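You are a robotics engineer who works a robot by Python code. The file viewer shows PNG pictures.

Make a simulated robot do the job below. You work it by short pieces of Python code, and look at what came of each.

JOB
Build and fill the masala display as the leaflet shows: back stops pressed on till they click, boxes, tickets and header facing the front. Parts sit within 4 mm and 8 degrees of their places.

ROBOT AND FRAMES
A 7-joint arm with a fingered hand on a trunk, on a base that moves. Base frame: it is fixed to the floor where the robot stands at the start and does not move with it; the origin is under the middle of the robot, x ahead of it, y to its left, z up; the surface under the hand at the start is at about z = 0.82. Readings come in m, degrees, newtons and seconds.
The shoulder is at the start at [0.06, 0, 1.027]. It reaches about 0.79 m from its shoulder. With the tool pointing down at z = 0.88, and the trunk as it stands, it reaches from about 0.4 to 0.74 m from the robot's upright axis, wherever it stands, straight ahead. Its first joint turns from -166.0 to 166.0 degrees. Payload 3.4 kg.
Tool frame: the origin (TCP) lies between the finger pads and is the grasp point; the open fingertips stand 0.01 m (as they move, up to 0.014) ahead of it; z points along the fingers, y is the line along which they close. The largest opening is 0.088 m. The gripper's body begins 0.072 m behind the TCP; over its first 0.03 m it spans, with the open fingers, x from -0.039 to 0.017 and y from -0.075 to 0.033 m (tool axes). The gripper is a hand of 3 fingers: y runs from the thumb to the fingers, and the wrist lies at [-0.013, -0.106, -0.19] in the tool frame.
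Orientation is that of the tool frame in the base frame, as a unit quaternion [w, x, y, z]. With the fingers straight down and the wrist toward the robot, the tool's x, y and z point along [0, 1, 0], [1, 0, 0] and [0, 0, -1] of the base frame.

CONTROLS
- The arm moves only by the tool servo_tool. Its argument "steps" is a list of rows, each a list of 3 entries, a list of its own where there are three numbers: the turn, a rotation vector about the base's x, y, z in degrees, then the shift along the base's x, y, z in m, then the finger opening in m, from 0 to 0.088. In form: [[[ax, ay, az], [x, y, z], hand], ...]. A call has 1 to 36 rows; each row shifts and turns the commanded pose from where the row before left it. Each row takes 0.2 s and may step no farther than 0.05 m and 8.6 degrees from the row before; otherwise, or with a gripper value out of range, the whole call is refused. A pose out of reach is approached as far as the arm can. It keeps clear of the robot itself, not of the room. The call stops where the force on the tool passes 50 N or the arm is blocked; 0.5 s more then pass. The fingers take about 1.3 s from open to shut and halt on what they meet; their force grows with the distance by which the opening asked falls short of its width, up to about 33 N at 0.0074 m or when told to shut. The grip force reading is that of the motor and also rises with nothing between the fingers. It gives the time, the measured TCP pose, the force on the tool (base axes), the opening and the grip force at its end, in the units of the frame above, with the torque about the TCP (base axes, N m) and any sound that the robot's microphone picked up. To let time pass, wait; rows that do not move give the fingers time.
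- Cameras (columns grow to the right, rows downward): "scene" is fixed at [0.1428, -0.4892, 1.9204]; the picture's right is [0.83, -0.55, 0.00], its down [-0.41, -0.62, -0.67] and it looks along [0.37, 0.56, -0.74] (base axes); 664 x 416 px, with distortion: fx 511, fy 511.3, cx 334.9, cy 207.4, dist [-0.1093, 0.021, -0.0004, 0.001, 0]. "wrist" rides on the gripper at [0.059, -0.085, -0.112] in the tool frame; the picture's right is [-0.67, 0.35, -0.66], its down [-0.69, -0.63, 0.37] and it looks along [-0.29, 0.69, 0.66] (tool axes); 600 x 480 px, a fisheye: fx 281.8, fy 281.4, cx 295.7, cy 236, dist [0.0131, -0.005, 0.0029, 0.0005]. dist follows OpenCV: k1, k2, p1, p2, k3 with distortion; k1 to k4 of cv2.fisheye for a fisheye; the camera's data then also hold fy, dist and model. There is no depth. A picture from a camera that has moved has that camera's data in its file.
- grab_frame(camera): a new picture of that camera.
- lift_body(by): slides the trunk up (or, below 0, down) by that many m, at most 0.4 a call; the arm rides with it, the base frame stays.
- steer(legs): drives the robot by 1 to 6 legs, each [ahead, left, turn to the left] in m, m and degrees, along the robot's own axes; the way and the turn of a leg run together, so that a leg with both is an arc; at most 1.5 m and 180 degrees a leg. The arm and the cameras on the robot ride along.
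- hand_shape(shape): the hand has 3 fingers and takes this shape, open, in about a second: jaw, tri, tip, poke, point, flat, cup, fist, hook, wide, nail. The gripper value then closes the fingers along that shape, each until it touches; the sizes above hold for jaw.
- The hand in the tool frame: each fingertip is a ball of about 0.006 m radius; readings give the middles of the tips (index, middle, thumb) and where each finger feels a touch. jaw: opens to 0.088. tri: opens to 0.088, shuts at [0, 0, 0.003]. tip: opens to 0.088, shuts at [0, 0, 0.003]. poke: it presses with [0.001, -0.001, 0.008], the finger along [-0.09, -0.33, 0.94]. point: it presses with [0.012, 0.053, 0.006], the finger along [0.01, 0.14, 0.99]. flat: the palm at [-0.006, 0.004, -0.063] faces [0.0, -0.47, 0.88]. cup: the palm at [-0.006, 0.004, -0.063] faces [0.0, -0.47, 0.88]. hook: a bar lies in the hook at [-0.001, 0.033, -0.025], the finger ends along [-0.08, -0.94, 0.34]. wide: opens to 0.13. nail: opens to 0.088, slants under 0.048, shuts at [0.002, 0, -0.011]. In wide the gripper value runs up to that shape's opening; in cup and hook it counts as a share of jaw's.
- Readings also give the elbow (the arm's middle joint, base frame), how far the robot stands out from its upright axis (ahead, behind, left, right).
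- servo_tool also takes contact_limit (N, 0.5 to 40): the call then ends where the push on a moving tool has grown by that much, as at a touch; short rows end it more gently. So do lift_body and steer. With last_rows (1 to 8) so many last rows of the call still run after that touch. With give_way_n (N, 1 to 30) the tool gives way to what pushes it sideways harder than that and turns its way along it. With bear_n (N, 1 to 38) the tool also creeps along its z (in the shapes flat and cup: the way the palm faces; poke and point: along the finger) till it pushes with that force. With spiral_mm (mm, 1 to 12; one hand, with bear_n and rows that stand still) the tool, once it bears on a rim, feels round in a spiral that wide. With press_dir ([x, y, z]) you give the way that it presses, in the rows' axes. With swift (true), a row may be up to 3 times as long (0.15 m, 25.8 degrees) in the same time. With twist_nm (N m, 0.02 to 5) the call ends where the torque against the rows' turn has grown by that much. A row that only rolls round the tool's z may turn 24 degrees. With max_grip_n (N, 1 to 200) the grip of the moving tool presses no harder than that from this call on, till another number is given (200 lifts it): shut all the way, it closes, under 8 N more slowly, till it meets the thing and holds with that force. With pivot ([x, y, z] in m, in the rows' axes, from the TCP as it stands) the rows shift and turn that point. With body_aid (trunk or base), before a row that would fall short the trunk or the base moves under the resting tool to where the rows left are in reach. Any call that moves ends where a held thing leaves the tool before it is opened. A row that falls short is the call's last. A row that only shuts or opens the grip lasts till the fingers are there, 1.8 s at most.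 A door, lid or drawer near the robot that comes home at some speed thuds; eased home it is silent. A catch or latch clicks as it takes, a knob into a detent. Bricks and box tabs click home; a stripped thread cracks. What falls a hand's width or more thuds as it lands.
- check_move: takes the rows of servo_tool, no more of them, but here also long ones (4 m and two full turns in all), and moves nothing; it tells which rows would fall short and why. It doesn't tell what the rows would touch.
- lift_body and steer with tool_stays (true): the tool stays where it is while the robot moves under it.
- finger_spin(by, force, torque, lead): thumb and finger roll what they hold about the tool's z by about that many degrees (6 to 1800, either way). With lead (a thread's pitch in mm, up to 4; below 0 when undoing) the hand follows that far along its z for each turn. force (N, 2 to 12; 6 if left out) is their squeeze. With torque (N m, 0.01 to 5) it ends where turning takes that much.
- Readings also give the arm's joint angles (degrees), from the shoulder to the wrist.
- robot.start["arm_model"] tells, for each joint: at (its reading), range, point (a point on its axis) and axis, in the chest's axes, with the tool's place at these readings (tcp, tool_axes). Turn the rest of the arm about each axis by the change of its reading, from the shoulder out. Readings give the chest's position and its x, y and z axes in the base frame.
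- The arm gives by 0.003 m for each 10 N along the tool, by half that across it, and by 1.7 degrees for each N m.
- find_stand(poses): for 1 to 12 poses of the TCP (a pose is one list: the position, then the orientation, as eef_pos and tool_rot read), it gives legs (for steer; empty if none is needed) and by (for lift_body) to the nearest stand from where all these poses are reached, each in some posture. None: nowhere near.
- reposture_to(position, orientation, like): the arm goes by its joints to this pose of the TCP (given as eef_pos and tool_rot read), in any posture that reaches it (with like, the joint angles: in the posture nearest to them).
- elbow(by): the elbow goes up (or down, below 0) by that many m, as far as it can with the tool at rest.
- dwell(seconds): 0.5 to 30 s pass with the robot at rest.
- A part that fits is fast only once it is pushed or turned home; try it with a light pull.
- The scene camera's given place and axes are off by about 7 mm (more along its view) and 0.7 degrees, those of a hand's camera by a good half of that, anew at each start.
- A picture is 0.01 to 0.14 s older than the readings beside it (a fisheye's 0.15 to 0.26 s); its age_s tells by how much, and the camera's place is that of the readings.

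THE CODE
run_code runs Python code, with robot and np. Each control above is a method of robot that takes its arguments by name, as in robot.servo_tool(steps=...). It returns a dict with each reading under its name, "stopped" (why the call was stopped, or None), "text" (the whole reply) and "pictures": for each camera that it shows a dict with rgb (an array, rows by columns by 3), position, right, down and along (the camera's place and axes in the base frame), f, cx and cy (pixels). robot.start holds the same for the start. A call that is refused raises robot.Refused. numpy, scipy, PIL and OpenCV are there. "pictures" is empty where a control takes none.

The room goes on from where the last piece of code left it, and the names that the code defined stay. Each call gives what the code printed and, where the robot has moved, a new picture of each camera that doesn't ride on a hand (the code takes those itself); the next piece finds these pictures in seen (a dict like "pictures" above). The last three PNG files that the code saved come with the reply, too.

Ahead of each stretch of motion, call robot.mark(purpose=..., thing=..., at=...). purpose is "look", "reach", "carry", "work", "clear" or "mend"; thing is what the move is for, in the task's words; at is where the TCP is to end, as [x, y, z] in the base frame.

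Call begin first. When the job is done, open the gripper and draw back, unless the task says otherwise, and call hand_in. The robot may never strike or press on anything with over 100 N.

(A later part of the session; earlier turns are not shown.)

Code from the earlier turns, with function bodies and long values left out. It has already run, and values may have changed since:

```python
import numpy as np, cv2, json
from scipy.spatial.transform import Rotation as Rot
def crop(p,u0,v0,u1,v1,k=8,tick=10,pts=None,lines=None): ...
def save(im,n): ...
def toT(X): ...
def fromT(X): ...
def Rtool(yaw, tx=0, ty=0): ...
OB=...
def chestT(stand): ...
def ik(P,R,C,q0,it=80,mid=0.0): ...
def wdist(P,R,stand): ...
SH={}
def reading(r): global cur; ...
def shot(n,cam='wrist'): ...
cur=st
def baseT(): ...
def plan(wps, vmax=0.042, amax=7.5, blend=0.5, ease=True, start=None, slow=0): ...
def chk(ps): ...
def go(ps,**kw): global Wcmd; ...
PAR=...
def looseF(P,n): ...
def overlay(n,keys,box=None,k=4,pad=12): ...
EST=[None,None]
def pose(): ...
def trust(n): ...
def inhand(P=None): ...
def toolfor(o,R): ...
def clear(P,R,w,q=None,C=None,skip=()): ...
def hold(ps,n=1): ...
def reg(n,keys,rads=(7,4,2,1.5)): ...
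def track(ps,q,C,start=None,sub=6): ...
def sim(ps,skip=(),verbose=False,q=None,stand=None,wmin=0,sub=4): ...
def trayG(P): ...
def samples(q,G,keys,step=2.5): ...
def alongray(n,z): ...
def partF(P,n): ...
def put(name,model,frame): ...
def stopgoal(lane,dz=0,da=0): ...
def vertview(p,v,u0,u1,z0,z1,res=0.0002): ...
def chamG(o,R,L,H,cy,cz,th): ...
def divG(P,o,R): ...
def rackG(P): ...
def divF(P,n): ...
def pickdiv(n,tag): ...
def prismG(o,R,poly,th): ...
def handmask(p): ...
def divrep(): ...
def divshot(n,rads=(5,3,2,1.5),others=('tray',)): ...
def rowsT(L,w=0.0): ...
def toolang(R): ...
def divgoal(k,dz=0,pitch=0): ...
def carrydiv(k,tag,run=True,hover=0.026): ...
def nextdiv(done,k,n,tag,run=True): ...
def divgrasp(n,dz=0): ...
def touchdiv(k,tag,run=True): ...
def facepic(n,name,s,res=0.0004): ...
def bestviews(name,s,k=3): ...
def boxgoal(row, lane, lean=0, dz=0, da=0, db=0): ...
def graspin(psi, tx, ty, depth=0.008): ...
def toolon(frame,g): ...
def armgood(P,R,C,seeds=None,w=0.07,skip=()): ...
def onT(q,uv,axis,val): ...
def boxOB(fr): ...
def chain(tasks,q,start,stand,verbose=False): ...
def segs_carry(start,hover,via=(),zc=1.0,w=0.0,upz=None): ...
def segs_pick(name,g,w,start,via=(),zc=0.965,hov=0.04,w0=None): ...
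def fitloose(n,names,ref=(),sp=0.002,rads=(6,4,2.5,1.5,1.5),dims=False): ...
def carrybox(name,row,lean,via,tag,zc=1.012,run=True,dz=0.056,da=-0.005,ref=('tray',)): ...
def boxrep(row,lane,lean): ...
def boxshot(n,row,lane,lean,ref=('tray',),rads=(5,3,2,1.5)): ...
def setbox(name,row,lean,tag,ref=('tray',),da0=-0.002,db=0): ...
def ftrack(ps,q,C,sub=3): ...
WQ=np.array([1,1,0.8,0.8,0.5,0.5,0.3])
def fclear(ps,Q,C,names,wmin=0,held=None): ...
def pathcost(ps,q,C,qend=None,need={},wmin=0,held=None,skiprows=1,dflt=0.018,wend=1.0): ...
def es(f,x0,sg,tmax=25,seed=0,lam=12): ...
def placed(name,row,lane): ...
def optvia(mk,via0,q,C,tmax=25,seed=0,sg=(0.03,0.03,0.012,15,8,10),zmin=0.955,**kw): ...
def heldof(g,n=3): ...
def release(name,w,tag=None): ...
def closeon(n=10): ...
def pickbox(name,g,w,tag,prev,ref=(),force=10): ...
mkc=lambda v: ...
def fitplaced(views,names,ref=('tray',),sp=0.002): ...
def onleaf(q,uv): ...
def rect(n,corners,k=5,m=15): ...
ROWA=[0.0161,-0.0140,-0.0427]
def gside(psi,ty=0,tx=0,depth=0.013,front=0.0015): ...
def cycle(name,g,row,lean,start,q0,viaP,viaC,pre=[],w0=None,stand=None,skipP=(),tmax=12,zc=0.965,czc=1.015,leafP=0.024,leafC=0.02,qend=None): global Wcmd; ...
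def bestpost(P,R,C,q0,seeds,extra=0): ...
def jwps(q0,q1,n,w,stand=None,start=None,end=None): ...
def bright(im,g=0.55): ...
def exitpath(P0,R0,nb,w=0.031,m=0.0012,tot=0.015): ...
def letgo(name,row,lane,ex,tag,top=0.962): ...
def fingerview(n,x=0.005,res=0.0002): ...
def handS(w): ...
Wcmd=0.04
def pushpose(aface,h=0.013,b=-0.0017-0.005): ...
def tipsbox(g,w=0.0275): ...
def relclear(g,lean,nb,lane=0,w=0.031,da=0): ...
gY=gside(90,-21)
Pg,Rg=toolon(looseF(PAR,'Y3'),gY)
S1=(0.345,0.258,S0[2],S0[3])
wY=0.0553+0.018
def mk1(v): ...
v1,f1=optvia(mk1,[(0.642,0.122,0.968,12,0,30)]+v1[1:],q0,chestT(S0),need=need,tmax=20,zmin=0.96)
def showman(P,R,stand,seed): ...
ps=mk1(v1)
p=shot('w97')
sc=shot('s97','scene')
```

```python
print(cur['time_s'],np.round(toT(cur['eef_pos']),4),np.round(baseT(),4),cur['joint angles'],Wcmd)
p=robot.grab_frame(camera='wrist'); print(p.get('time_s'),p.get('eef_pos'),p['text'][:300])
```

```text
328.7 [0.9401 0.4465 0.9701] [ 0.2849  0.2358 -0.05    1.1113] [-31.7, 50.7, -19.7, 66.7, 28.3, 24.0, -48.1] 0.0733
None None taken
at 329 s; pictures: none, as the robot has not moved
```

```python
b=baseT(); Pg,Rg=toolon(looseF(PAR,'Y3'),gY)
robot.mark(purpose='reach',thing='yellow box (front row)',at=[float(x) for x in Pg])
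r=reading(robot.steer(legs=[[float(S1[0]-b[0]),float(S1[1]-b[1]),0.0]]))
print(np.round(baseT(),4))
p=shot('w98'); print(p.get('age_s'))
save(overlay('w98',['Y3','R3'],(100,100,420,480),3),'a.png')
```

```text
t 329.9 stop None T [0.9993 0.4659 0.9691] F [0.5, 0.4, -1.1] M [-0.02, -0.02, -0.01] w 0.0743 g 0.1 q [-31.7, 50.8, -19.8, 66.6, 28.2, 24.1, -48.0]
[0.3418 0.2584 0.05   1.1115]
0.167
at 330 s; pictures: scene, a.png
```

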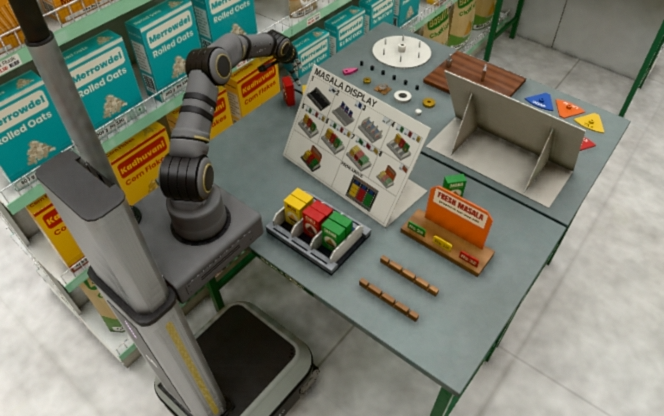

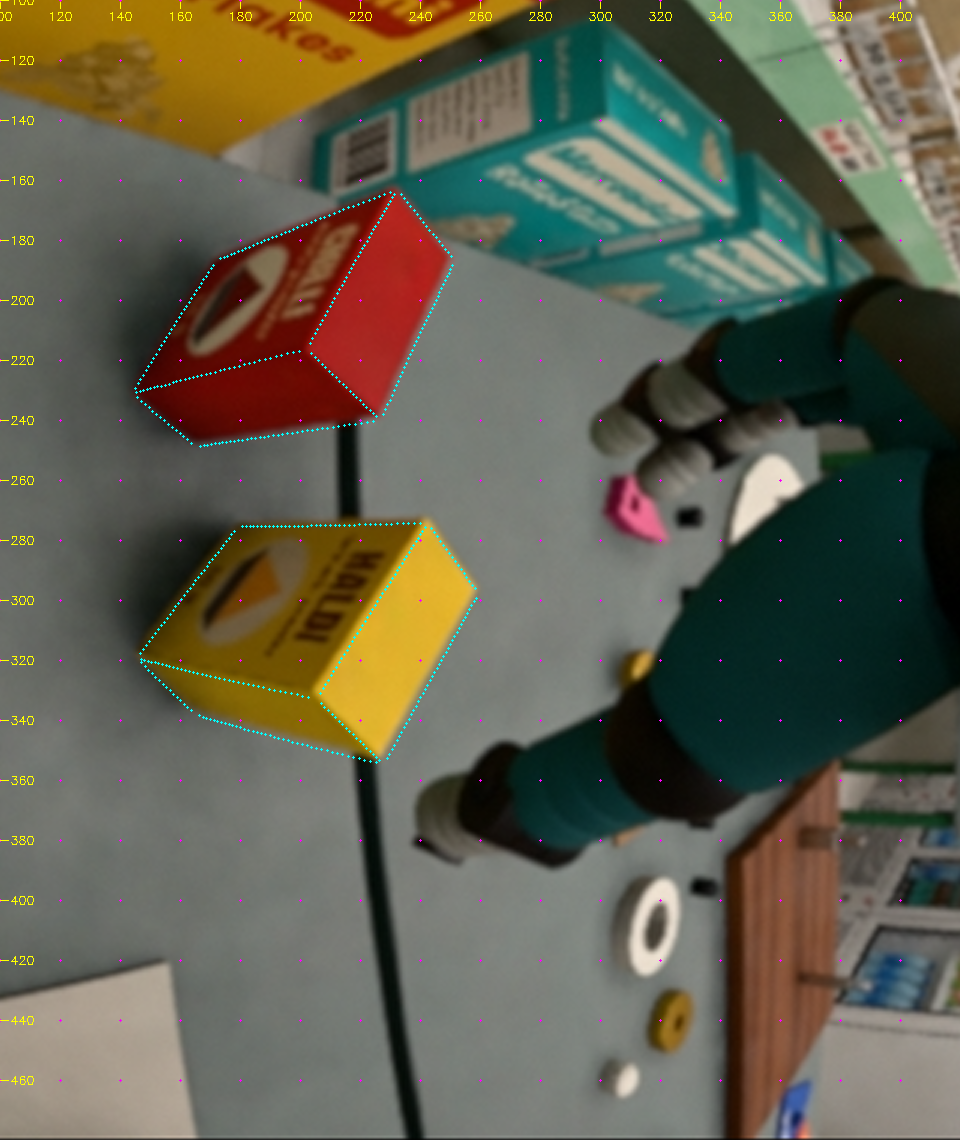

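```python
reg('w98',['Y3','R3']); trust('w98')
S1=baseT(); C1=chestT(S1)
Pg,Rg=toolon(looseF(PAR,'Y3'),gY); qg,e=ik(Pg,Rg,C1,cur['joint angles']); print(np.round(qg),e,clear(Pg,Rg,wY,qg,C1))
for ty in (-21,-18,-15):
    g=gside(90,ty); P,R=toolon(looseF(PAR,'Y3'),g); q,e=ik(P,R,C1,qg)
    print(ty,wdist(P,R,S1),clear(P,R,wY,q,C1,skip=('Y3',))[:2],clear(P+[0,0,0.04],R,wY,ik(P+[0,0,0.04],R,C1,qg)[0],C1,skip=('Y3',))[:1],wdist(*toolon(boxgoal(2,1,0),g),S1))
for tx,ty in ((12,12),(12,18),(12,24),(15,18)):
    g=graspin(0,tx,ty,0.010); P,R=toolon(looseF(PAR,'R3'),g); q,e=ik(P,R,C1,[-23,54,-14,77,72,40,-58])
    pl=toolon(boxgoal(2,0,11),g); hv=toolon(boxgoal(2,0,11,dz=0.056),g)
    print('R3',tx,ty,'pick',wdist(P,R,S1),np.round(q),round(e,4),clear(P,R,0.046,q,C1,skip=('R3','Y3'))[:2],'place',wdist(*pl,S1),wdist(*hv,S1))
g=graspin(0,12,20,0.010); showman(*toolon(boxgoal(2,0,11),g),S1,[60,30,-20,140,90,60,-140])
```

```text
[('w98', 317, 0.22)]
w98_0=-0.09  w98_1=-0.00  w98_2=0.03  w98_3=0.14  w98_4=-1.09  w98_5=1.37
[-26.  63. -15.  58.  31.  19. -52.] 7.206031823830963e-05 [(0.003, 'Y3'), (0.018, 'leaf'), (0.021, 'R3')]
-21 0.532 [(0.018, 'leaf'), (0.021, 'R3')] [(0.028, 'leaf')] 0.256
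-18 0.537 [(0.01, 'leaf'), (0.023, 'R3')] [(0.02, 'leaf')] 0.26
-15 0.541 [(0.002, 'leaf'), (0.024, 'R3')] [(0.013, 'leaf')] 0.265
R3 12 12 pick 0.573 [-46.  96. -93.  22.  53.  54.  77.] 0.0002 [(0.031, 'shelf'), (0.063, 'table')] place 0.238 0.227
R3 12 18 pick 0.559 [-35.  74.  -4.  41. 125. -43. -71.] 0.0001 [(0.041, 'shelf'), (0.063, 'table')] place 0.256 0.244
R3 12 24 pick 0.546 [-34.  70.  -3.  51. 115. -37. -57.] 0.0 [(0.05, 'shelf'), (0.064, 'table')] place 0.273 0.261
R3 15 18 pick 0.559 [-36.  75.  -5.  41. 121. -44. -66.] 0.0001 [(0.036, 'shelf'), (0.062, 'table')] place 0.256 0.243
err 0.0001 wd 0.262
    [  21.   61.  -63.  141.  100.  113. -149.] 0.114 [(0.02, 'R2p')]
    [  26.   54.  -60.  141.   96.  107. -150.] 0.114 [(0.02, 'R2p')]
    [  31.   48.  -55.  141.   92.  100. -150.] 0.114 [(0.02, 'R2p')]
    [  37.   43.  -50.  141.   88.   94. -151.] 0.114 [(0.02, 'R2p')]
    [  43.   38.  -44.  141.   85.   89. -150.] 0.114 [(0.02, 'R2p')]
    [  51.   35.  -37.  141.   82.   84. -150.] 0.114 [(0.02, 'R2p')]
    [  58.   32.  -30.  141.   80.   79. -149.] 0.114 [(0.02, 'R2p')]
    [  66.   30.  -22.  141.   77.   76. -148.] 0.114 [(0.02, 'R2p')]
    [  74.   28.  -15.  141.   75.   72. -147.] 0.114 [(0.02, 'R2p')]
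    [  82.   28.   -7.  141.   73.   69. -146.] 0.114 [(0.02, 'R2p')]
    [  90.   28.    1.  141.   70.   66. -145.] 0.114 [(0.02, 'R2p')]
    [  98.   28.    9.  141.   68.   63. -144.] 0.114 [(0.02, 'R2p')]
    [ 106.   29.   16.  141.   65.   59. -142.] 0.114 [(0.02, 'R2p')]
    [ 114.   30.   24.  141.   62.   56. -140.] 0.114 [(0.02, 'R2p')]
    [ 122.   32.   31.  141.   58.   53. -138.] 0.114 [(0.02, 'R2p')]
    [ 129.   35.   38.  141.   54.   49. -135.] 0.114 [(0.02, 'R2p')]
    [ 135.   38.   44.  141.   49.   46. -131.] 0.114 [(0.02, 'R2p')]
    [ 141.   42.   49.  141.   43.   43. -127.] 0.114 [(0.02, 'R2p')]
    [ 146.   46.   53.  141.   36.   40. -121.] 0.114 [(0.02, 'R2p')]
    [ 150.   50.   57.  141.   29.   37. -115.] 0.114 [(0.02, 'R2p')]
    [ 153.   54.   60.  141.   21.   35. -109.] 0.114 [(0.02, 'R2p')]
    [ 156.   59.   62.  141.   13.   34. -102.] 0.112 [(0.02, 'R2p')]
    [158.  63.  64. 141.   5.  34. -95.] 0.11 [(0.02, 'R2p')]
    [160.  67.  65. 141.  -4.  34. -87.] 0.109 [(0.02, 'R2p')]
    [162.  71.  67. 141. -12.  34. -80.] 0.107 [(0.02, 'R2p')]
at 330 s; pictures: none, as the robot has not moved
```

```python
robot.mark(purpose='reach',thing='yellow box (front row)',at=[float(x) for x in Pg])
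ps=plan([(Pg+fromT([-0.003,0.002,0.052]),Rg,wY),(Pg+[0,0,0.028],Rg,wY)],vmax=0.018,blend=0.4)
sim(ps); go(hold(ps,2))
shot('w99'); reg('w99',['Y3','R3'])
ok=pickbox('Y3',gY,wY,'w100','w99',ref=('R3',)); print(ok)
```

```text
sim rows 5 err 0.0001 q [-27.  60. -17.  59.  30.  22. -51.] mast 0.114 lim j4 57 dq 3 min|q6| 22 min|q2| 52 clear [(0.013, 'Y3'), (0.025, 'leaf'), (0.032, 'R3')]
t 332.3 stop None T [1.0235 0.4555 0.9201] F [-0.5, 0.4, 0.3] M [0.0, -0.06, -0.01] w 0.0743 g 0.0 q [-26.7, 60.0, -16.2, 58.8, 29.2, 22.1, -50.4]
    mean force: [-0.25, 0.01, 0.06] | joints allow a turn about the tool's z of: [80.0, -30.0]
   off aim mm [ 2.5  0.3 -1.8] deg [ 0.21 -0.05 -0.17]
[('w99', 393, 0.2)]
w99_0=-0.05  w99_1=-0.00  w99_2=-0.03  w99_3=0.56  w99_4=-1.80  w99_5=-0.14
sim rows 4 err 0.0 q [-26.  63. -15.  58.  30.  19. -52.] mast 0.114 lim j2 55 dq 1 min|q6| 19 min|q2| 61 clear [(0.003, 'Y3'), (0.018, 'leaf'), (0.021, 'R3')]
t 333.9 stop None T [1.0211 0.4568 0.8924] F [0.0, 0.0, 0.3] M [0.01, 0.01, 0.03] w 0.0743 g 0.1 q [-25.4, 63.2, -14.0, 58.1, 29.4, 19.2, -52.1]
    joints allow a turn about the tool's z of: [80.0, -30.0]
   off aim mm [ 0.1  1.6 -1.5] deg [-0.02 -0.01  0.39]
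[('w100a', 369, 0.2)]
w100a_0=-0.01  w100a_1=-0.09  w100a_2=-0.11  w100a_3=1.11  w100a_4=-0.96  w100a_5=1.42
TCP off plan in box frame [0.2 0.7 0.4]
t 335.5 stop None T [1.021  0.457  0.8922] F [-0.8, 1.1, 0.1] M [0.03, 0.04, -0.02] w 0.0504 g 9.6 q [-25.4, 63.2, -14.0, 58.1, 29.4, 19.2, -52.1]
    mean force: [0.07, -0.13, -0.18] | touch: [[0.0051, 0.0255, 0.0029], [-0.0088, 0.0263, 0.0025], [-0.0002, -0.0287, 0.0034]] | joints allow a turn about the tool's z of: [80.0, -30.0]
[[0.0049, 0.0304, 0.0026], [-0.0093, 0.0299, 0.0034], [-0.0001, -0.0342, 0.0028]]
[('w100b', 215, 0.2)]
w100b_0=0.01  w100b_1=-0.02  w100b_2=-0.08  w100b_3=0.76  w100b_4=-0.70  w100b_5=0.52
[('w100b', 178, 0.25)]
Hx=22.19(0.12)  Hy=-2.08(0.14)  Hz=68.87(0.25)  Hxa=-0.17(0.21)  Hya=0.53(0.14)  Hza=-0.04(0.18)
held origin T [1.0226 0.4518 0.821 ] rot(T) [-46.09   0.53  -0.17]
TCP in held frame [-4.6  1.8 72.2]
True
at 336 s; pictures: scene, a.png
```

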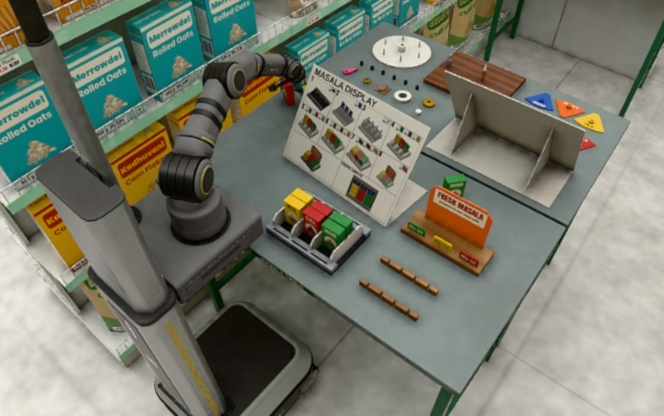

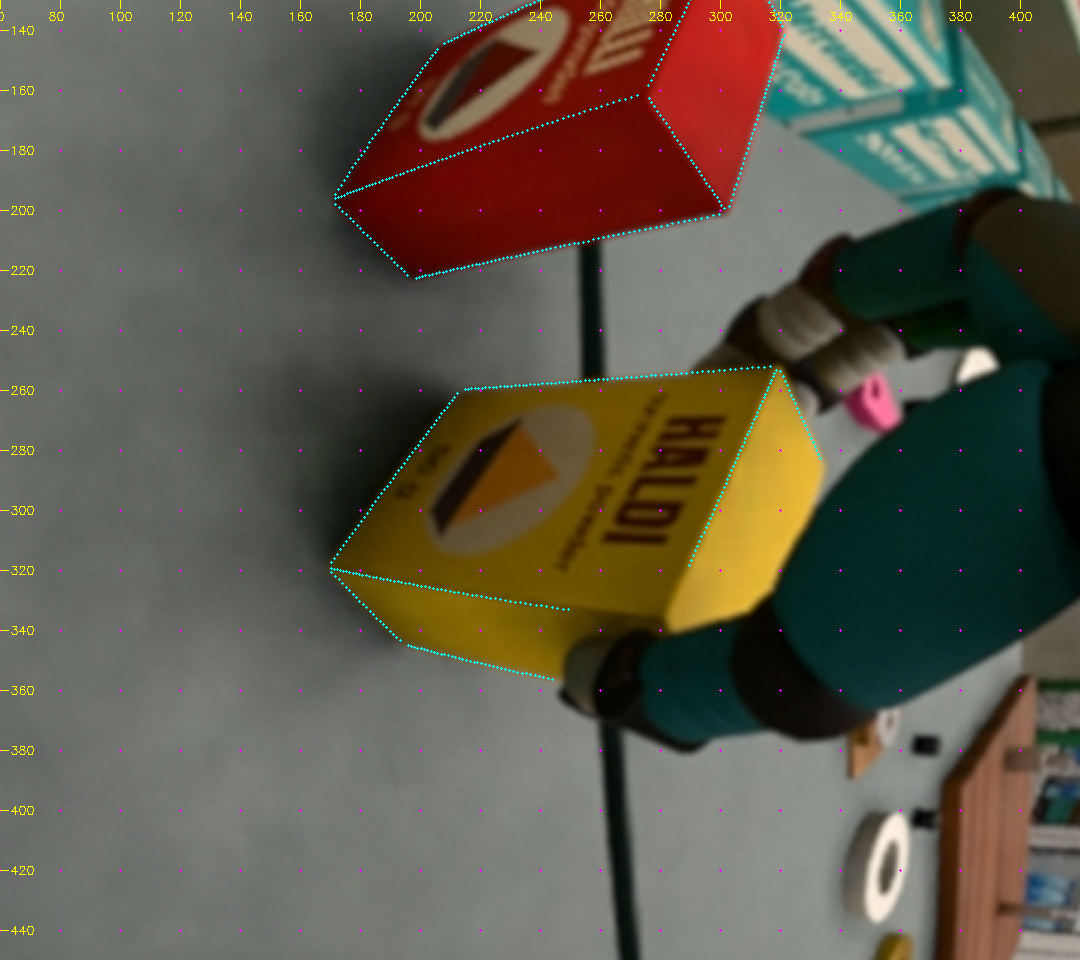

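```python
ROWA[2]=-0.0435
wb=cur['width']; q0=np.array(cur['joint angles']); P0,R0=pose()
hv=toolfor(*boxgoal(2,1,0,dz=0.046,da=-0.004)); pl=toolfor(*boxgoal(2,1,0))
o_,R_=inhand(); gH=((-o_)@R_,R_.T); held=heldof(gH)
dn=[(a,b,wb) for a,b,c in plan([(pl[0],pl[1],wb)],vmax=0.015,start=hv)]
def mkc(v,down=True):
    wps=[(P0+fromT([-0.003,0.002,0.03]),R0,0.0)]+[(fromT(x[:3]),Rtool(*x[3:]),0.0) for x in v]+[(hv[0]+fromT([-0.004,0,0.05]),hv[1],0.0),(hv[0],hv[1],0.0)]
    return plan(wps,vmax=0.034,amax=7.0,blend=0.45,start=(P0,R0))+(dn if down else [])
need={k:None for k in ('tray','table','railF','railB','d1','d2','d3','d4','p1','p2','p3')}; need.update({k:0.012 for k in OB if k[-1]=='p'}); need.update(leaf=0.018,R3=0.015,Y1p=0.003,R1p=0.008)
best=[]
for v0 in ([(0.95,0.47,0.96,46,0,-20),(0.80,0.40,1.0,60,5,-5),(0.70,0.20,1.01,80,10,-10)],[(0.95,0.46,0.96,46,0,-20),(0.79,0.38,1.0,45,0,15),(0.68,0.16,1.01,65,5,0)]):
    v,f=optvia(mkc,v0,q0,C1,need=need,held=held,wmin=wb,zmin=0.93,tmax=35); best.append((f,v))
best.sort(); vC=best[0][1]
q=sim(mkc(vC),wmin=wb,verbose=True); chk(mkc(vC))
```

```text
es 216 509 -> 479 s 0.16
[(0.924, 0.443, 0.97, 53.354, 5.929, -9.485), (0.816, 0.385, 0.992, 66.758, 13.342, 3.321), (0.667, 0.197, 1.006, 92.66, 10.159, -21.078)]
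es 216 513 -> 488 s 0.23
[(0.922, 0.437, 0.961, 54.921, -1.527, -8.783), (0.796, 0.354, 1.01, 59.645, 7.426, 23.485), (0.709, 0.16, 1.013, 68.272, 12.396, -13.18)]
[1.018 0.457 0.911] [-26.  60. -15.  60.  29.  20. -52.] 0.0 [(0.018, 'H-table'), (0.022, 'R3')]
[0.998 0.455 0.933] [-23.  52.  -9.  69.  30.  20. -58.] 0.0 [(0.025, 'H-R3'), (0.027, 'leaf')]
[0.969 0.45  0.948] [-14.  44.   2.  79.  34.  18. -68.] 0.0001 [(0.022, 'leaf'), (0.042, 'H-R3')]
[0.939 0.445 0.962] [ -5.  38.  12.  88.  38.  19. -77.] 0.0001 [(0.023, 'leaf'), (0.062, 'H-R3')]
[0.909 0.435 0.973] [  6.  34.  21.  96.  44.  22. -87.] 0.0001 [(0.033, 'leaf'), (0.048, 'H-leaf')]
[0.88  0.419 0.979] [ 15.  31.  27. 102.  49.  27. -96.] 0.0 [(0.028, 'H-leaf'), (0.032, 'leaf')]
[0.851 0.404 0.985] [  23.   28.   30.  107.   53.   34. -103.] 0.0 [(0.028, 'H-leaf'), (0.037, 'leaf')]
[0.823 0.387 0.99 ] [  29.   25.   32.  111.   55.   41. -108.] 0.0002 [(0.041, 'H-leaf'), (0.057, 'leaf')]
[0.799 0.364 0.994] [  35.   22.   32.  116.   56.   47. -116.] 0.0 [(0.052, 'H-leaf'), (0.068, 'leaf')]
[0.778 0.337 0.996] [  40.   18.   32.  120.   57.   51. -124.] 0.0 [(0.064, 'H-leaf'), (0.081, 'leaf')]
[0.757 0.311 0.998] [  44.   14.   30.  124.   56.   56. -132.] 0.0 [(0.079, 'H-leaf'), (0.098, 'H-table')]
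[0.737 0.285 0.999] [  48.   11.   29.  127.   55.   61. -141.] 0.0 [(0.091, 'H-leaf'), (0.1, 'H-table')]
[0.716 0.258 1.001] [  52.    9.   26.  129.   52.   66. -148.] 0.0 [(0.083, 'H-Y2p'), (0.089, 'H-p3')]
[0.695 0.232 1.003] [  56.    7.   23.  130.   49.   70. -156.] 0.0 [(0.051, 'H-Y2p'), (0.06, 'H-p3')]
[0.673 0.206 1.005] [  60.    6.   21.  131.   46.   74. -164.] 0.0002 [(0.022, 'H-Y2p'), (0.038, 'H-p3')]
[0.647 0.186 1.005] [  63.    3.   18.  133.   43.   76. -169.] 0.0002 [(0.013, 'H-Y2p'), (0.016, 'H-Y1p')]
[0.618 0.169 1.003] [  58.   -2.    7.  137.   39.   76. -171.] 0.0028 [(0.012, 'H-Y1p'), (0.012, 'H-Y2p')]
[0.59  0.153 1.   ] [  10.   -7.  -47.  140.   32.   73. -171.] 0.0002 [(0.011, 'H-Y1p'), (0.025, 'H-R1p')]
[0.576 0.144 0.982] [ -10.  -11.  -70.  142.   27.   68. -171.] 0.0001 [(0.008, 'H-Y1p'), (0.015, 'H-R1p')]
[0.577 0.144 0.96 ] [ -34.  -14.  -93.  143.   24.   63. -171.] 0.0002 [(0.007, 'H-Y1p'), (0.014, 'H-R1p')]
[0.578 0.144 0.95 ] [ -41.  -17. -100.  143.   22.   60. -170.] 0.0001 [(0.006, 'H-Y1p'), (0.012, 'H-d3')]
[0.579 0.144 0.942] [ -44.  -19. -104.  143.   20.   58. -169.] 0.0002 [(0.005, 'H-d3'), (0.005, 'H-d4')]
[0.58  0.144 0.93 ] [ -50.  -23. -110.  143.   17.   54. -167.] 0.0 [(0.003, 'H-d3'), (0.003, 'H-d4')]
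[0.581 0.144 0.917] [ -54.  -26. -114.  143.   15.   51. -166.] 0.0002 [(0.001, 'H-railF'), (0.003, 'H-d3')]
[0.582 0.144 0.907] [ -57.  -28. -117.  142.   13.   49. -166.] 0.0001 [(0.002, 'H-railF'), (0.003, 'H-Y1p')]
[0.582 0.144 0.904] [ -58.  -29. -118.  142.   12.   48. -165.] 0.0 [(0.001, 'H-tray'), (0.002, 'H-Y1p')]
sim rows 26 err 0.0028 q [ -58.  -29. -118.  142.   12.   48. -165.] mast 0.114 lim j7 1 dq 54 min|q6| 18 min|q2| 2 clear [(0.001, 'H-railF'), (0.001, 'H-tray'), (0.002, 'H-Y1p'), (0.003, 'H-d3')]
check: every row is in reach
fingertips at the last pose, as now bent (base frame): [[0.498, 0.342, 0.898], [0.51, 0.346, 0.903], [0.522, 0.283, 0.9]]
at 336 s; pictures: scene
```

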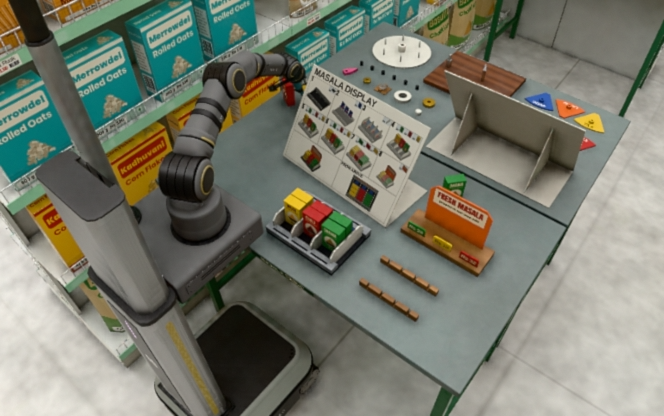

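```python
lift=plan([(P0+fromT([-0.002,0.001,0.022]),R0,0.0),(P0+fromT([-0.02,0.008,0.05]),R0,0.0)],vmax=0.02,blend=0.4,start=(P0,R0))
ql=sim(lift,wmin=wb)
def stageB(st,v):
    Ps=lift[-1][0]+fromT([st[0]-S1[0],st[1]-S1[1],0])
    wps=[(fromT(x[:3]),Rtool(*x[3:]),0.0) for x in v]+[(hv[0]+fromT([-0.006,0,0.056]),hv[1],0.0),(hv[0],hv[1],0.0)]
    return plan(wps,vmax=0.034,amax=7.0,blend=0.45,start=(Ps,R0))
for u,v in ((0.26,0.20),(0.24,0.18),(0.22,0.22),(0.22,0.18),(0.20,0.22),(0.20,0.18),(0.18,0.22),(0.18,0.258)):
    st=(u,v,S1[2],S1[3]); ps=stageB(st,[(0.74,0.32,1.0,62,0,-12)])+dn
    print(u,v,end=' '); sim(ps,q=ql,stand=st,wmin=wb,skip=('tray','railF','d3','d4','Y1p'))
```

```text
sim rows 4 err 0.0001 q [-30.  53. -17.  67.  28.  21. -50.] mast 0.114 lim j2 56 dq 4 min|q6| 19 min|q2| 53 clear [(0.011, 'H-table'), (0.018, 'H-R3'), (0.021, 'leaf'), (0.022, 'R3')]
0.26 0.2 sim rows 22 err 0.0011 q [  82.   21.   44.  140.   41.   43. -171.] mast 0.114 lim j7 1 dq 27 min|q6| 17 min|q2| 0 clear [(-0.002, 'H-leaf'), (0.006, 'leaf'), (0.011, 'H-table'), (0.012, 'H-R1p')]
0.24 0.18 sim rows 21 err 0.0004 q [  71.   21.   39.  139.   47.   41. -171.] mast 0.114 lim j7 1 dq 21 min|q6| 18 min|q2| 0 clear [(-0.005, 'leaf'), (-0.003, 'H-leaf'), (0.011, 'H-table'), (0.012, 'H-R1p')]
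0.22 0.22 sim rows 21 err 0.0002 q [  60.   23.   24.  130.   45.   48. -171.] mast 0.114 lim j7 1 dq 11 min|q6| 19 min|q2| 3 clear [(0.004, 'H-leaf'), (0.011, 'H-table'), (0.012, 'H-R1p'), (0.014, 'H-Y2p')]
0.22 0.18 sim rows 21 err 0.0002 q [  59.   21.   29.  135.   51.   43. -171.] mast 0.114 lim j7 1 dq 13 min|q6| 19 min|q2| 1 clear [(-0.002, 'H-leaf'), (0.011, 'H-table'), (0.012, 'H-R1p'), (0.012, 'leaf')]
0.2 0.22 sim rows 21 err 0.0002 q [  49.   25.   15.  126.   49.   50. -171.] mast 0.114 lim j7 1 dq 10 min|q6| 20 min|q2| 6 clear [(0.011, 'H-table'), (0.012, 'H-R1p'), (0.014, 'R1p'), (0.015, 'H-Y2p')]
0.2 0.18 sim rows 20 err 0.0002 q [  46.   22.   19.  131.   54.   45. -171.] mast 0.114 lim j7 1 dq 11 min|q6| 20 min|q2| 2 clear [(-0.003, 'H-leaf'), (0.011, 'H-table'), (0.012, 'H-R1p'), (0.014, 'H-Y2p')]
0.18 0.22 sim rows 20 err 0.0002 q [  39.   26.    7.  122.   52.   52. -171.] mast 0.114 lim j7 1 dq 11 min|q6| 20 min|q2| 9 clear [(0.011, 'H-table'), (0.012, 'H-R1p'), (0.014, 'H-Y2p'), (0.014, 'R1p')]
0.18 0.258 sim rows 21 err 0.0002 q [  44.   29.    7.  116.   48.   56. -170.] mast 0.114 lim j7 2 dq 10 min|q6| 20 min|q2| 13 clear [(0.011, 'H-table'), (0.012, 'H-R1p'), (0.014, 'H-Y2p'), (0.014, 'R1p')]
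at 336 s; pictures: none, as the robot has not moved
```

```python
def costA(v):
    ps=mkc(v); T=track(ps,q0,C1,sub=2); Q=np.array([t[0] for t in T]); er=np.array([t[1] for t in T])
    D=np.diff(np.r_[[q0],Q],axis=0)
    c=np.linalg.norm(D*WQ,axis=1).sum()+3*len(ps)+4*np.maximum(np.abs(D).max(1)-11,0).sum()+15*max(10-Q[:,1].min(),0)+8*max(Q[:,3].max()-143,0)+4000*np.maximum(er-0.002,0).sum()
    n=len(ps)-len(dn)-3
    cl=fclear(ps[1:n],Q[1:n],C1,['leaf','R3','Y1p','Y2p','R1p','R2p','shelf','p3'],wb,held)
    nd=dict(leaf=0.02,R3=0.015,shelf=0.03)
    c+=sum(12000*max(nd.get(k,0.018)-x,0) for k,x in cl.items())
    return c
def mkc(v,down=True):
    wps=[(P0+fromT([-0.003,0.002,0.03]),R0,0.0)]+[(fromT(x[:3]),Rtool(*x[3:]),0.0) for x in v]+[(hv[0],hv[1],0.0)]
    return plan(wps,vmax=0.034,amax=7.0,blend=0.45,start=(P0,R0))+(dn if down else [])
v0=np.array([(0.924,0.443,0.97,53,6,-9.5),(0.80,0.36,0.992,75,13,-5),(0.69,0.19,1.012,92,15,-21),(0.572,0.135,1.005,90,10,-21)])
x,fx=es(lambda x:costA([tuple(a) for a in x.reshape(-1,6)]),v0.ravel(),np.tile((0.02,0.02,0.008,8,6,8),4),tmax=100)
vC=[tuple(np.round(a,3)) for a in x.reshape(-1,6)]; print(np.array(vC))
q=sim(mkc(vC),wmin=wb,verbose=True)
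```

```text
es 480 695 -> 361 s 0.05
[[  0.922   0.471   0.983  71.455   4.823 -11.93 ]
 [  0.824   0.341   1.015  70.782  13.516  13.046]
 [  0.726   0.192   1.007 101.48   20.812 -28.727]
 [  0.563   0.109   1.028  95.848  18.7   -20.149]]
[1.018 0.457 0.91 ] [-26.  60. -15.  60.  29.  21. -52.] 0.0 [(0.018, 'H-table'), (0.022, 'R3')]
[1.004 0.46  0.932] [-23.  54.  -9.  65.  30.  21. -59.] 0.0 [(0.02, 'H-R3'), (0.024, 'R3')]
[0.982 0.463 0.945] [-16.  49.   0.  72.  31.  22. -70.] 0.0001 [(0.027, 'H-R3'), (0.03, 'leaf')]
[0.961 0.466 0.959] [-10.  45.   8.  77.  34.  25. -79.] 0.0 [(0.03, 'leaf'), (0.035, 'H-R3')]
[0.939 0.468 0.972] [ -4.  41.  14.  81.  36.  29. -87.] 0.0 [(0.033, 'leaf'), (0.046, 'H-R3')]
[0.918 0.462 0.984] [  1.  39.  18.  84.  38.  34. -92.] 0.0002 [(0.033, 'leaf'), (0.069, 'H-R3')]
[0.898 0.439 0.991] [  7.  36.  20.  89.  42.  39. -95.] 0.0002 [(0.031, 'leaf'), (0.051, 'H-leaf')]
[0.878 0.413 0.997] [ 13.  34.  21.  92.  45.  45. -97.] 0.0002 [(0.024, 'H-leaf'), (0.027, 'leaf')]
[0.858 0.387 1.004] [ 18.  32.  21.  95.  47.  52. -98.] 0.0001 [(0.02, 'H-leaf'), (0.032, 'leaf')]
[0.839 0.361 1.01 ] [ 22.  31.  20.  96.  48.  59. -99.] 0.0001 [(0.035, 'H-leaf'), (0.044, 'leaf')]
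[0.821 0.337 1.014] [  27.   29.   20.   99.   49.   64. -103.] 0.0001 [(0.048, 'H-leaf'), (0.051, 'leaf')]
[0.808 0.317 1.014] [  31.   28.   20.  102.   49.   66. -112.] 0.0002 [(0.057, 'H-leaf'), (0.063, 'leaf')]
[0.795 0.297 1.013] [  35.   26.   20.  105.   50.   69. -122.] 0.0002 [(0.06, 'H-leaf'), (0.076, 'leaf')]
[0.782 0.278 1.012] [  39.   25.   20.  107.   50.   72. -132.] 0.0002 [(0.062, 'H-leaf'), (0.084, 'leaf')]
[0.769 0.258 1.011] [  42.   25.   20.  109.   49.   75. -142.] 0.0001 [(0.065, 'H-leaf'), (0.09, 'leaf')]
[0.757 0.239 1.01 ] [  46.   25.   19.  110.   48.   78. -151.] 0.0001 [(0.067, 'H-leaf'), (0.097, 'leaf')]
[0.744 0.219 1.008] [  49.   25.   19.  110.   46.   81. -160.] 0.0001 [(0.071, 'H-leaf'), (0.084, 'H-d4')]
[0.73  0.2   1.008] [  52.   26.   18.  110.   44.   85. -169.] 0.0001 [(0.074, 'H-d4'), (0.075, 'H-Y2p')]
[0.708 0.183 1.009] [  63.   25.   25.  112.   39.   86. -171.] 0.0001 [(0.052, 'H-Y2p'), (0.055, 'H-p3')]
[0.679 0.168 1.013] [  71.   23.   29.  115.   36.   87. -171.] 0.0001 [(0.026, 'H-Y2p'), (0.037, 'H-p3')]
[0.649 0.153 1.017] [  81.   21.   33.  117.   32.   89. -171.] 0.0001 [(0.023, 'H-Y2p'), (0.028, 'H-Y1p')]
[0.62  0.138 1.021] [  90.   19.   38.  119.   28.   91. -171.] 0.0001 [(0.027, 'H-Y1p'), (0.027, 'H-Y2p')]
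[0.59  0.123 1.024] [ 100.   19.   43.  120.   24.   93. -171.] 0.0001 [(0.031, 'H-Y1p'), (0.035, 'H-R1p')]
[0.568 0.114 1.022] [ 110.   18.   49.  122.   21.   92. -171.] 0.0001 [(0.032, 'H-R1p'), (0.033, 'H-Y1p')]
[0.568 0.121 1.   ] [ 119.   16.   58.  128.   21.   83. -171.] 0.0001 [(0.018, 'H-R1p'), (0.019, 'H-Y1p')]
[0.573 0.133 0.975] [ 129.   15.   68.  135.   22.   72. -171.] 0.0001 [(0.012, 'H-Y1p'), (0.014, 'H-R1p')]
[0.577 0.14  0.957] [ 136.   15.   75.  141.   23.   64. -171.] 0.0001 [(0.009, 'H-Y1p'), (0.012, 'H-R1p')]
[0.578 0.144 0.95 ] [ 138.   15.   78.  143.   23.   60. -171.] 0.0002 [(0.006, 'H-Y1p'), (0.012, 'H-d3')]
[0.579 0.144 0.942] [ 135.   18.   75.  143.   21.   58. -170.] 0.0 [(0.005, 'H-d3'), (0.005, 'H-d4')]
[0.58  0.144 0.93 ] [ 129.   22.   70.  143.   18.   54. -168.] 0.0 [(0.003, 'H-d3'), (0.003, 'H-d4')]
[0.581 0.144 0.917] [ 125.   25.   65.  143.   16.   51. -167.] 0.0002 [(0.001, 'H-railF'), (0.003, 'H-d3')]
[0.582 0.144 0.907] [ 122.   28.   62.  142.   14.   49. -166.] 0.0001 [(0.002, 'H-railF'), (0.003, 'H-Y1p')]
[0.582 0.144 0.904] [ 121.   29.   61.  142.   13.   48. -166.] 0.0 [(0.001, 'H-tray'), (0.002, 'H-Y1p')]
sim rows 33 err 0.0002 q [ 121.   29.   61.  142.   13.   48. -166.] mast 0.114 lim j7 1 dq 11 min|q6| 20 min|q2| 15 clear [(0.001, 'H-railF'), (0.001, 'H-tray'), (0.002, 'H-Y1p'), (0.003, 'H-d3')]
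at 336 s; pictures: none, as the robot has not moved
```

```python
hv=toolfor(*boxgoal(2,1,0,dz=0.072,da=-0.011,db=-0.006))
vC=[(0.925,0.468,0.98,64,4,-14),(0.822,0.342,1.012,74,13,0),(0.722,0.192,1.008,96,19,-25),(0.580,0.118,1.022,93,14,-21)]
ps=mkc(vC,False)
q=sim(ps,wmin=wb,verbose=True); t=chk(ps)
if 'every row is in reach' in t:
    robot.mark(purpose='carry',thing='yellow box (front row)',at=[float(x) for x in pl[0]])
    go(hold(ps,2)); e=boxshot('w101',2,1,0,ref=('tray','R1p'))
```

```text
[1.018 0.457 0.911] [-26.  60. -15.  60.  29.  21. -52.] 0.0 [(0.018, 'H-table'), (0.022, 'R3')]
[1.    0.46  0.934] [-23.  53.  -9.  68.  30.  20. -59.] 0.0 [(0.021, 'H-R3'), (0.026, 'R3')]
[0.972 0.463 0.952] [-16.  46.   1.  77.  32.  20. -70.] 0.0001 [(0.033, 'H-R3'), (0.034, 'leaf')]
[0.943 0.466 0.969] [ -8.  40.  10.  84.  35.  22. -80.] 0.0001 [(0.039, 'leaf'), (0.044, 'H-R3')]
[0.918 0.457 0.982] [ -0.  36.  17.  90.  38.  26. -89.] 0.0 [(0.041, 'leaf'), (0.069, 'H-R3')]
[0.897 0.433 0.989] [  8.  32.  22.  95.  43.  30. -96.] 0.0 [(0.04, 'leaf'), (0.044, 'H-leaf')]
[0.876 0.408 0.995] [  15.   30.   24.   99.   47.   36. -103.] 0.0 [(0.02, 'H-leaf'), (0.024, 'leaf')]
[0.855 0.383 1.002] [  21.   27.   25.  102.   49.   43. -107.] 0.0002 [(0.011, 'H-leaf'), (0.032, 'leaf')]
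[0.835 0.357 1.008] [  27.   25.   25.  105.   50.   51. -111.] 0.0002 [(0.025, 'H-leaf'), (0.046, 'leaf')]
[0.815 0.331 1.011] [  32.   24.   25.  107.   51.   57. -118.] 0.0002 [(0.041, 'H-leaf'), (0.058, 'leaf')]
[0.796 0.303 1.011] [  37.   22.   24.  111.   52.   62. -129.] 0.0 [(0.05, 'H-leaf'), (0.075, 'leaf')]
[0.778 0.275 1.01 ] [  42.   21.   23.  113.   52.   67. -139.] 0.0 [(0.058, 'H-leaf'), (0.087, 'leaf')]
[0.759 0.248 1.009] [  47.   20.   22.  115.   50.   72. -149.] 0.0002 [(0.066, 'H-leaf'), (0.098, 'leaf')]
[0.741 0.22  1.009] [  51.   21.   20.  115.   48.   77. -158.] 0.0002 [(0.074, 'H-leaf'), (0.082, 'H-d4')]
[0.72  0.194 1.009] [  55.   21.   18.  115.   45.   82. -166.] 0.0002 [(0.06, 'H-Y2p'), (0.063, 'H-p3')]
[0.693 0.177 1.011] [  58.   19.   16.  118.   42.   84. -170.] 0.0001 [(0.034, 'H-Y2p'), (0.041, 'H-p3')]
[0.663 0.161 1.014] [  65.   16.   18.  121.   39.   86. -171.] 0.0001 [(0.02, 'H-Y2p'), (0.035, 'H-Y1p')]
[0.634 0.146 1.017] [  81.   14.   30.  123.   34.   86. -171.] 0.0001 [(0.023, 'H-Y1p'), (0.023, 'H-Y2p')]
[0.604 0.131 1.019] [  99.   13.   42.  124.   29.   87. -171.] 0.0001 [(0.026, 'H-Y1p'), (0.028, 'H-Y2p')]
[0.582 0.122 1.016] [ 116.   13.   56.  127.   25.   86. -171.] 0.0002 [(0.023, 'H-Y1p'), (0.024, 'H-R1p')]
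[0.575 0.129 0.997] [ 137.   12.   76.  134.   24.   77. -171.] 0.0001 [(0.011, 'H-R1p'), (0.013, 'H-Y1p')]
[0.572 0.135 0.982] [ 153.   12.   92.  139.   24.   70. -171.] 0.0001 [(0.013, 'H-R1p'), (0.013, 'H-Y1p')]
[0.571 0.138 0.976] [ 159.   13.   98.  142.   24.   67. -170.] 0.0002 [(0.014, 'H-R1p'), (0.014, 'H-Y1p')]
sim rows 23 err 0.0002 q [ 159.   13.   98.  142.   24.   67. -170.] mast 0.114 lim j7 1 dq 21 min|q6| 20 min|q2| 12 clear [(0.011, 'H-R1p'), (0.011, 'H-leaf'), (0.013, 'H-Y1p'), (0.018, 'H-table')]
check: every row is in reach
fingertips at the last pose, as now bent (base frame): [[0.489, 0.333, 0.97], [0.502, 0.337, 0.975], [0.514, 0.274, 0.971]]
t 341.5 stop None T [0.571  0.1387 0.9737] F [-0.2, -0.5, -0.4] M [-0.02, 0.01, -0.02] w 0.0499 g 10.5 q [157.8, 11.7, 96.7, 141.6, 24.5, 67.0, -171.5]
    mean force: [0.0, -0.02, -0.83] | touch: [[0.005, 0.0263, 0.0033], [-0.0086, 0.0259, 0.0031], [-0.0001, -0.0299, 0.0037]] | joints allow a turn about the tool's z of: [20.0, -90.0]
   off aim mm [-0.   0.9 -1.9] deg [-0.15  0.1   0.35]
[('w101', 443, 0.15)]
w101_0=-0.02  w101_1=0.00  w101_2=-0.10  w101_3=-0.58  w101_4=0.01  w101_5=-0.46
[('w101', 179, 0.31)]
Hx=22.55(0.13)  Hy=-3.24(0.15)  Hz=69.30(0.28)  Hxa=-1.17(0.21)  Hya=0.82(0.15)  Hza=-0.93(0.23)
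held origin T [0.5741 0.1363 0.9014] rot(T) [-0.64  0.44 -1.04]
off goal mm [-12.5  -5.6  70. ] top [-11.8  -4.1  70. ] ypr [-0.65  0.44 -1.04]
at 341 s; pictures: scene, a.png
```

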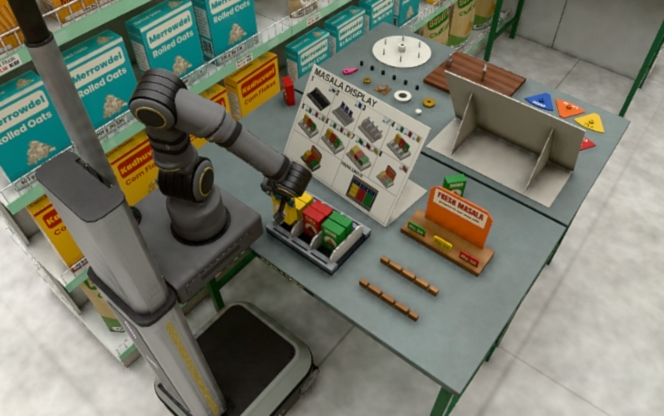

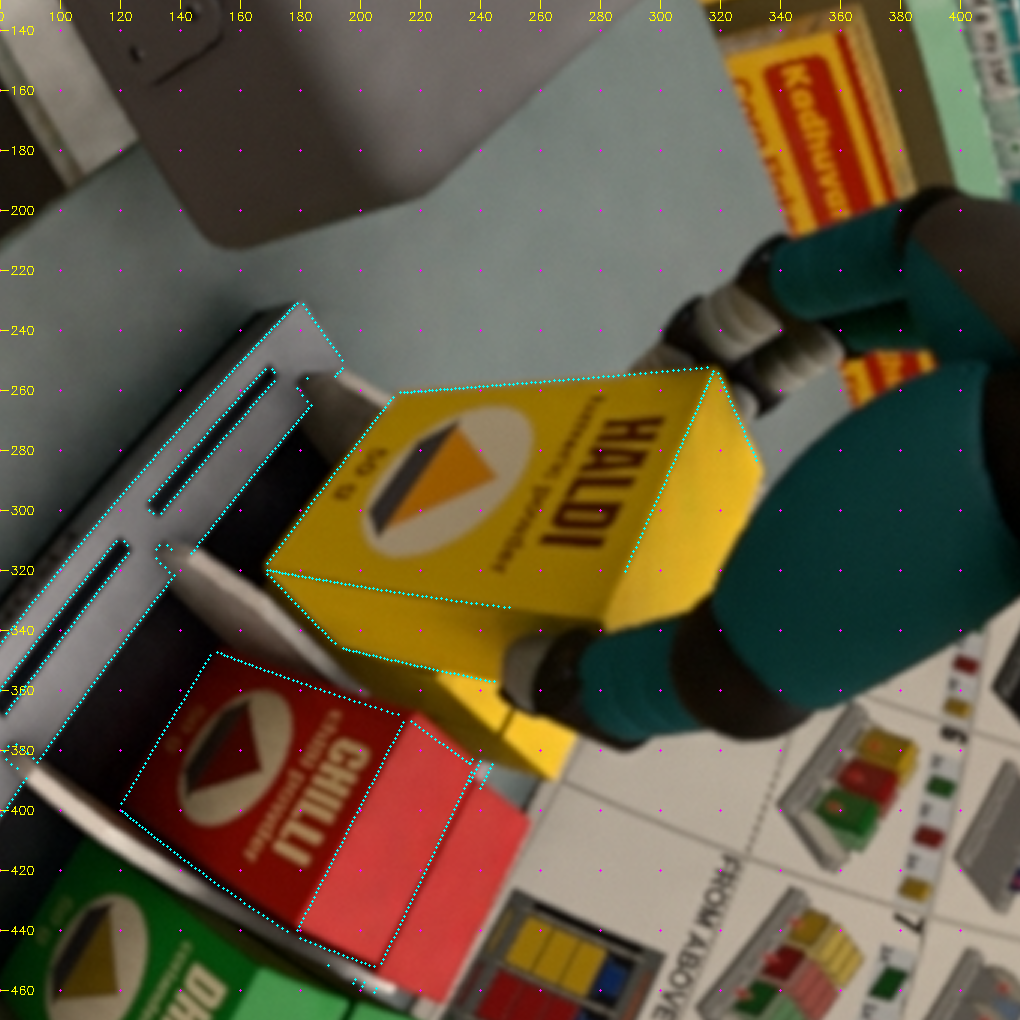

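```python
fitplaced(['w101'],['R1p','R2p'],ref=('tray',),sp=0.003)
A=toolfor(*boxgoal(2,1,0,dz=0.040,da=-0.002,db=0.0005))
ps=plan([(A[0],A[1],0.)],vmax=0.012,amax=2)
sim(ps,wmin=wb)
go(hold(ps,2)); e=boxshot('w102',2,1,0,ref=('tray','R1p'))
```

```text
[('w101', 562, 0.15)]
R1px=-12.43(0.10)  R1py=1.11(0.11)  R1pZa=0.74(0.33)  R2px=16.65(0.22)  R2py=-1.42(0.16)  R2pZa=1.86(0.63)
sim rows 4 err 0.0002 q [ 134.   20.   75.  142.   19.   58. -168.] mast 0.114 lim j7 1 dq 10 min|q6| 58 min|q2| 13 clear [(0.004, 'H-Y1p'), (0.006, 'H-d4'), (0.007, 'H-d3'), (0.011, 'H-R1p')]
t 342.9 stop None T [0.582  0.1431 0.9441] F [0.4, 0.1, -0.1] M [-0.02, 0.02, 0.02] w 0.0499 g 10.5 q [132.0, 20.3, 72.9, 141.5, 19.4, 58.5, -168.4]
    mean force: [0.03, 0.0, -0.83] | touch: [[0.0051, 0.0258, 0.003], [-0.0091, 0.0259, 0.0035], [0.001, -0.0296, 0.0031]] | joints allow a turn about the tool's z of: [20.0, -90.0]
   off aim mm [ 2.3 -1.1 -0. ] deg [-0.02 -0.15 -0.09]
[('w102', 530, 0.12)]
w102_0=0.16  w102_1=-0.04  w102_2=-0.08  w102_3=-1.06  w102_4=0.98  w102_5=-0.70
[('w102', 180, 0.3)]
Hx=22.64(0.11)  Hy=-3.49(0.15)  Hz=68.82(0.24)  Hxa=-1.19(0.21)  Hya=0.83(0.14)  Hza=-1.41(0.18)
held origin T [0.5852 0.1428 0.8717] rot(T) [-0.58 -0.24  0.19]
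off goal mm [-1.3  0.8 40.3] top [-1.7  0.5 40.3] ypr [-0.59 -0.24  0.19]
at 343 s; pictures: scene, a.png
```

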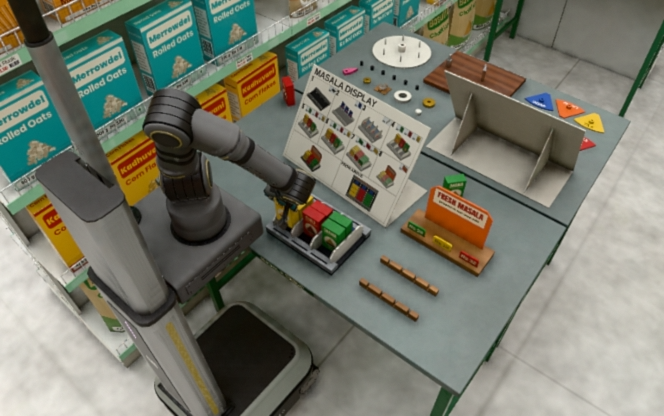

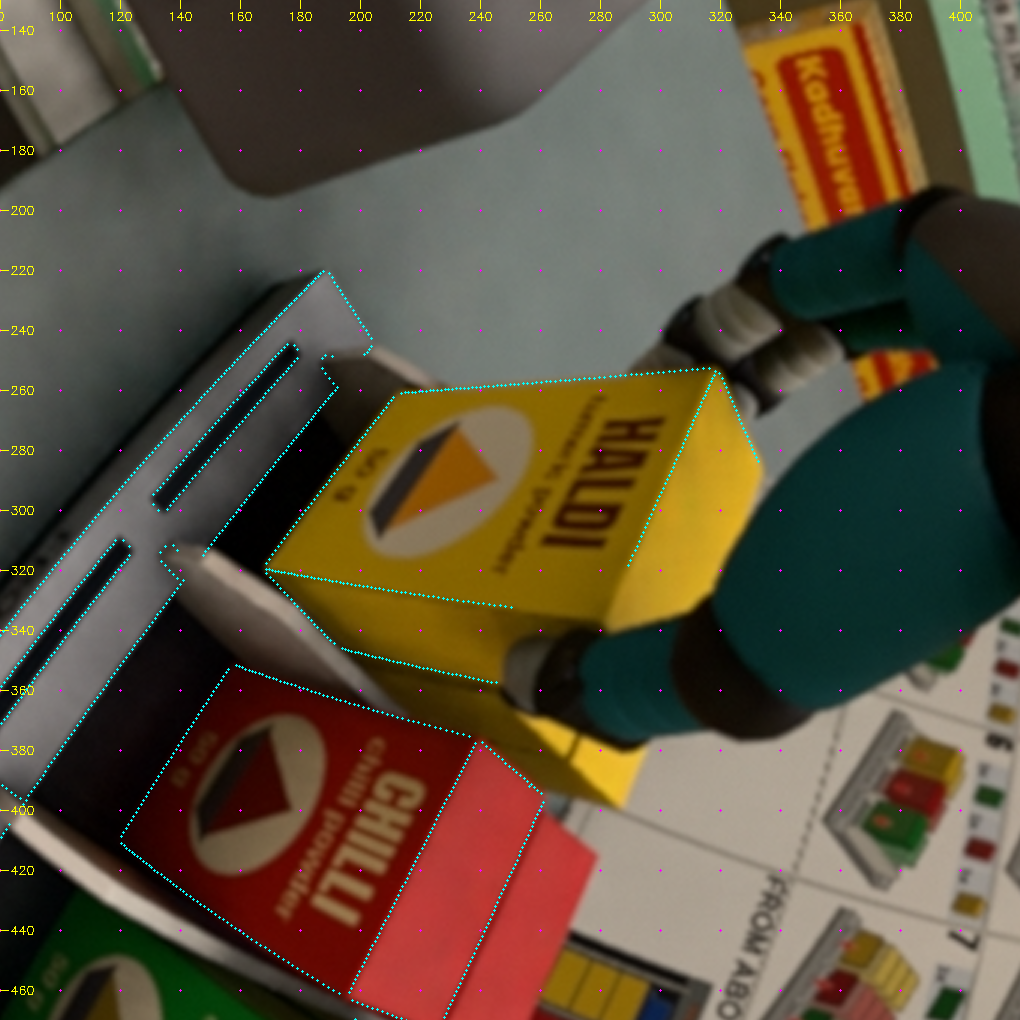

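```python
B=toolfor(*boxgoal(2,1,0,dz=0.024,db=0.0004)); Cc=toolfor(*boxgoal(2,1,0,dz=0.003,db=0.0004)); D=toolfor(*boxgoal(2,1,0,dz=-0.002,db=0.0004))
p1=plan([(B[0],B[1],0.),(Cc[0],Cc[1],0.)],vmax=0.005,amax=2,blend=0,ease=False); p2=plan([(D[0],D[1],0.)],vmax=0.0017,blend=0,ease=False,start=Cc)
sim(p1,wmin=wb)
go(hold(p1+p2),contact_limit=2.0); e=boxshot('w103',2,1,0,ref=('tray','R1p'))
```

```text
sim rows 8 err 0.0001 q [ 121.   30.   61.  141.   12.   50. -166.] mast 0.114 lim j7 4 dq 2 min|q6| 50 min|q2| 21 clear [(0.002, 'H-Y1p'), (0.002, 'H-d4'), (0.003, 'H-railF'), (0.004, 'H-d3')]
t 345.8 stop stopped in row 12: the force on the tool changed by as much as was asked; the commanded pose now lies on the row's line, as far along as the tool got T [0.5842 0.1419 0.9036] F [0.2, -0.9, -0.6] M [0.01, 0.0, 0.02] w 0.0496 g 10.4 q [126.8, 38.3, 67.8, 140.7, 0.1, 48.9, -154.9]
    touch: [[0.0051, 0.0264, 0.0027], [-0.0087, 0.0255, 0.0032], [-0.0008, -0.0301, 0.0035]] | joints allow a turn about the tool's z of: [30.0, -90.0] | stopped in row 12: the force on the tool changed by as much as was asked; the commanded pose now lies on the row's line, as far along as the tool got
   off aim mm [ 2.2 -2.4  1.9] deg [-0.31  0.35 -0.04]
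[('w103', 570, 0.16)]
w103_0=0.17  w103_1=-0.08  w103_2=0.01  w103_3=-0.70  w103_4=1.23  w103_5=-1.09
[('w103', 98, 0.2)]
Hx=21.65(0.55)  Hy=-2.26(0.74)  Hz=69.59(0.62)  Hxa=-0.82(0.32)  Hya=0.76(0.23)  Hza=0.48(0.43)
held origin T [0.5886 0.1427 0.8312] rot(T) [1.89 0.11 0.18]
off goal mm [ 2.   0.7 -0.1] top [ 2.2  0.5 -0.1] ypr [1.88 0.11 0.18]
at 346 s; pictures: scene, a.png
```

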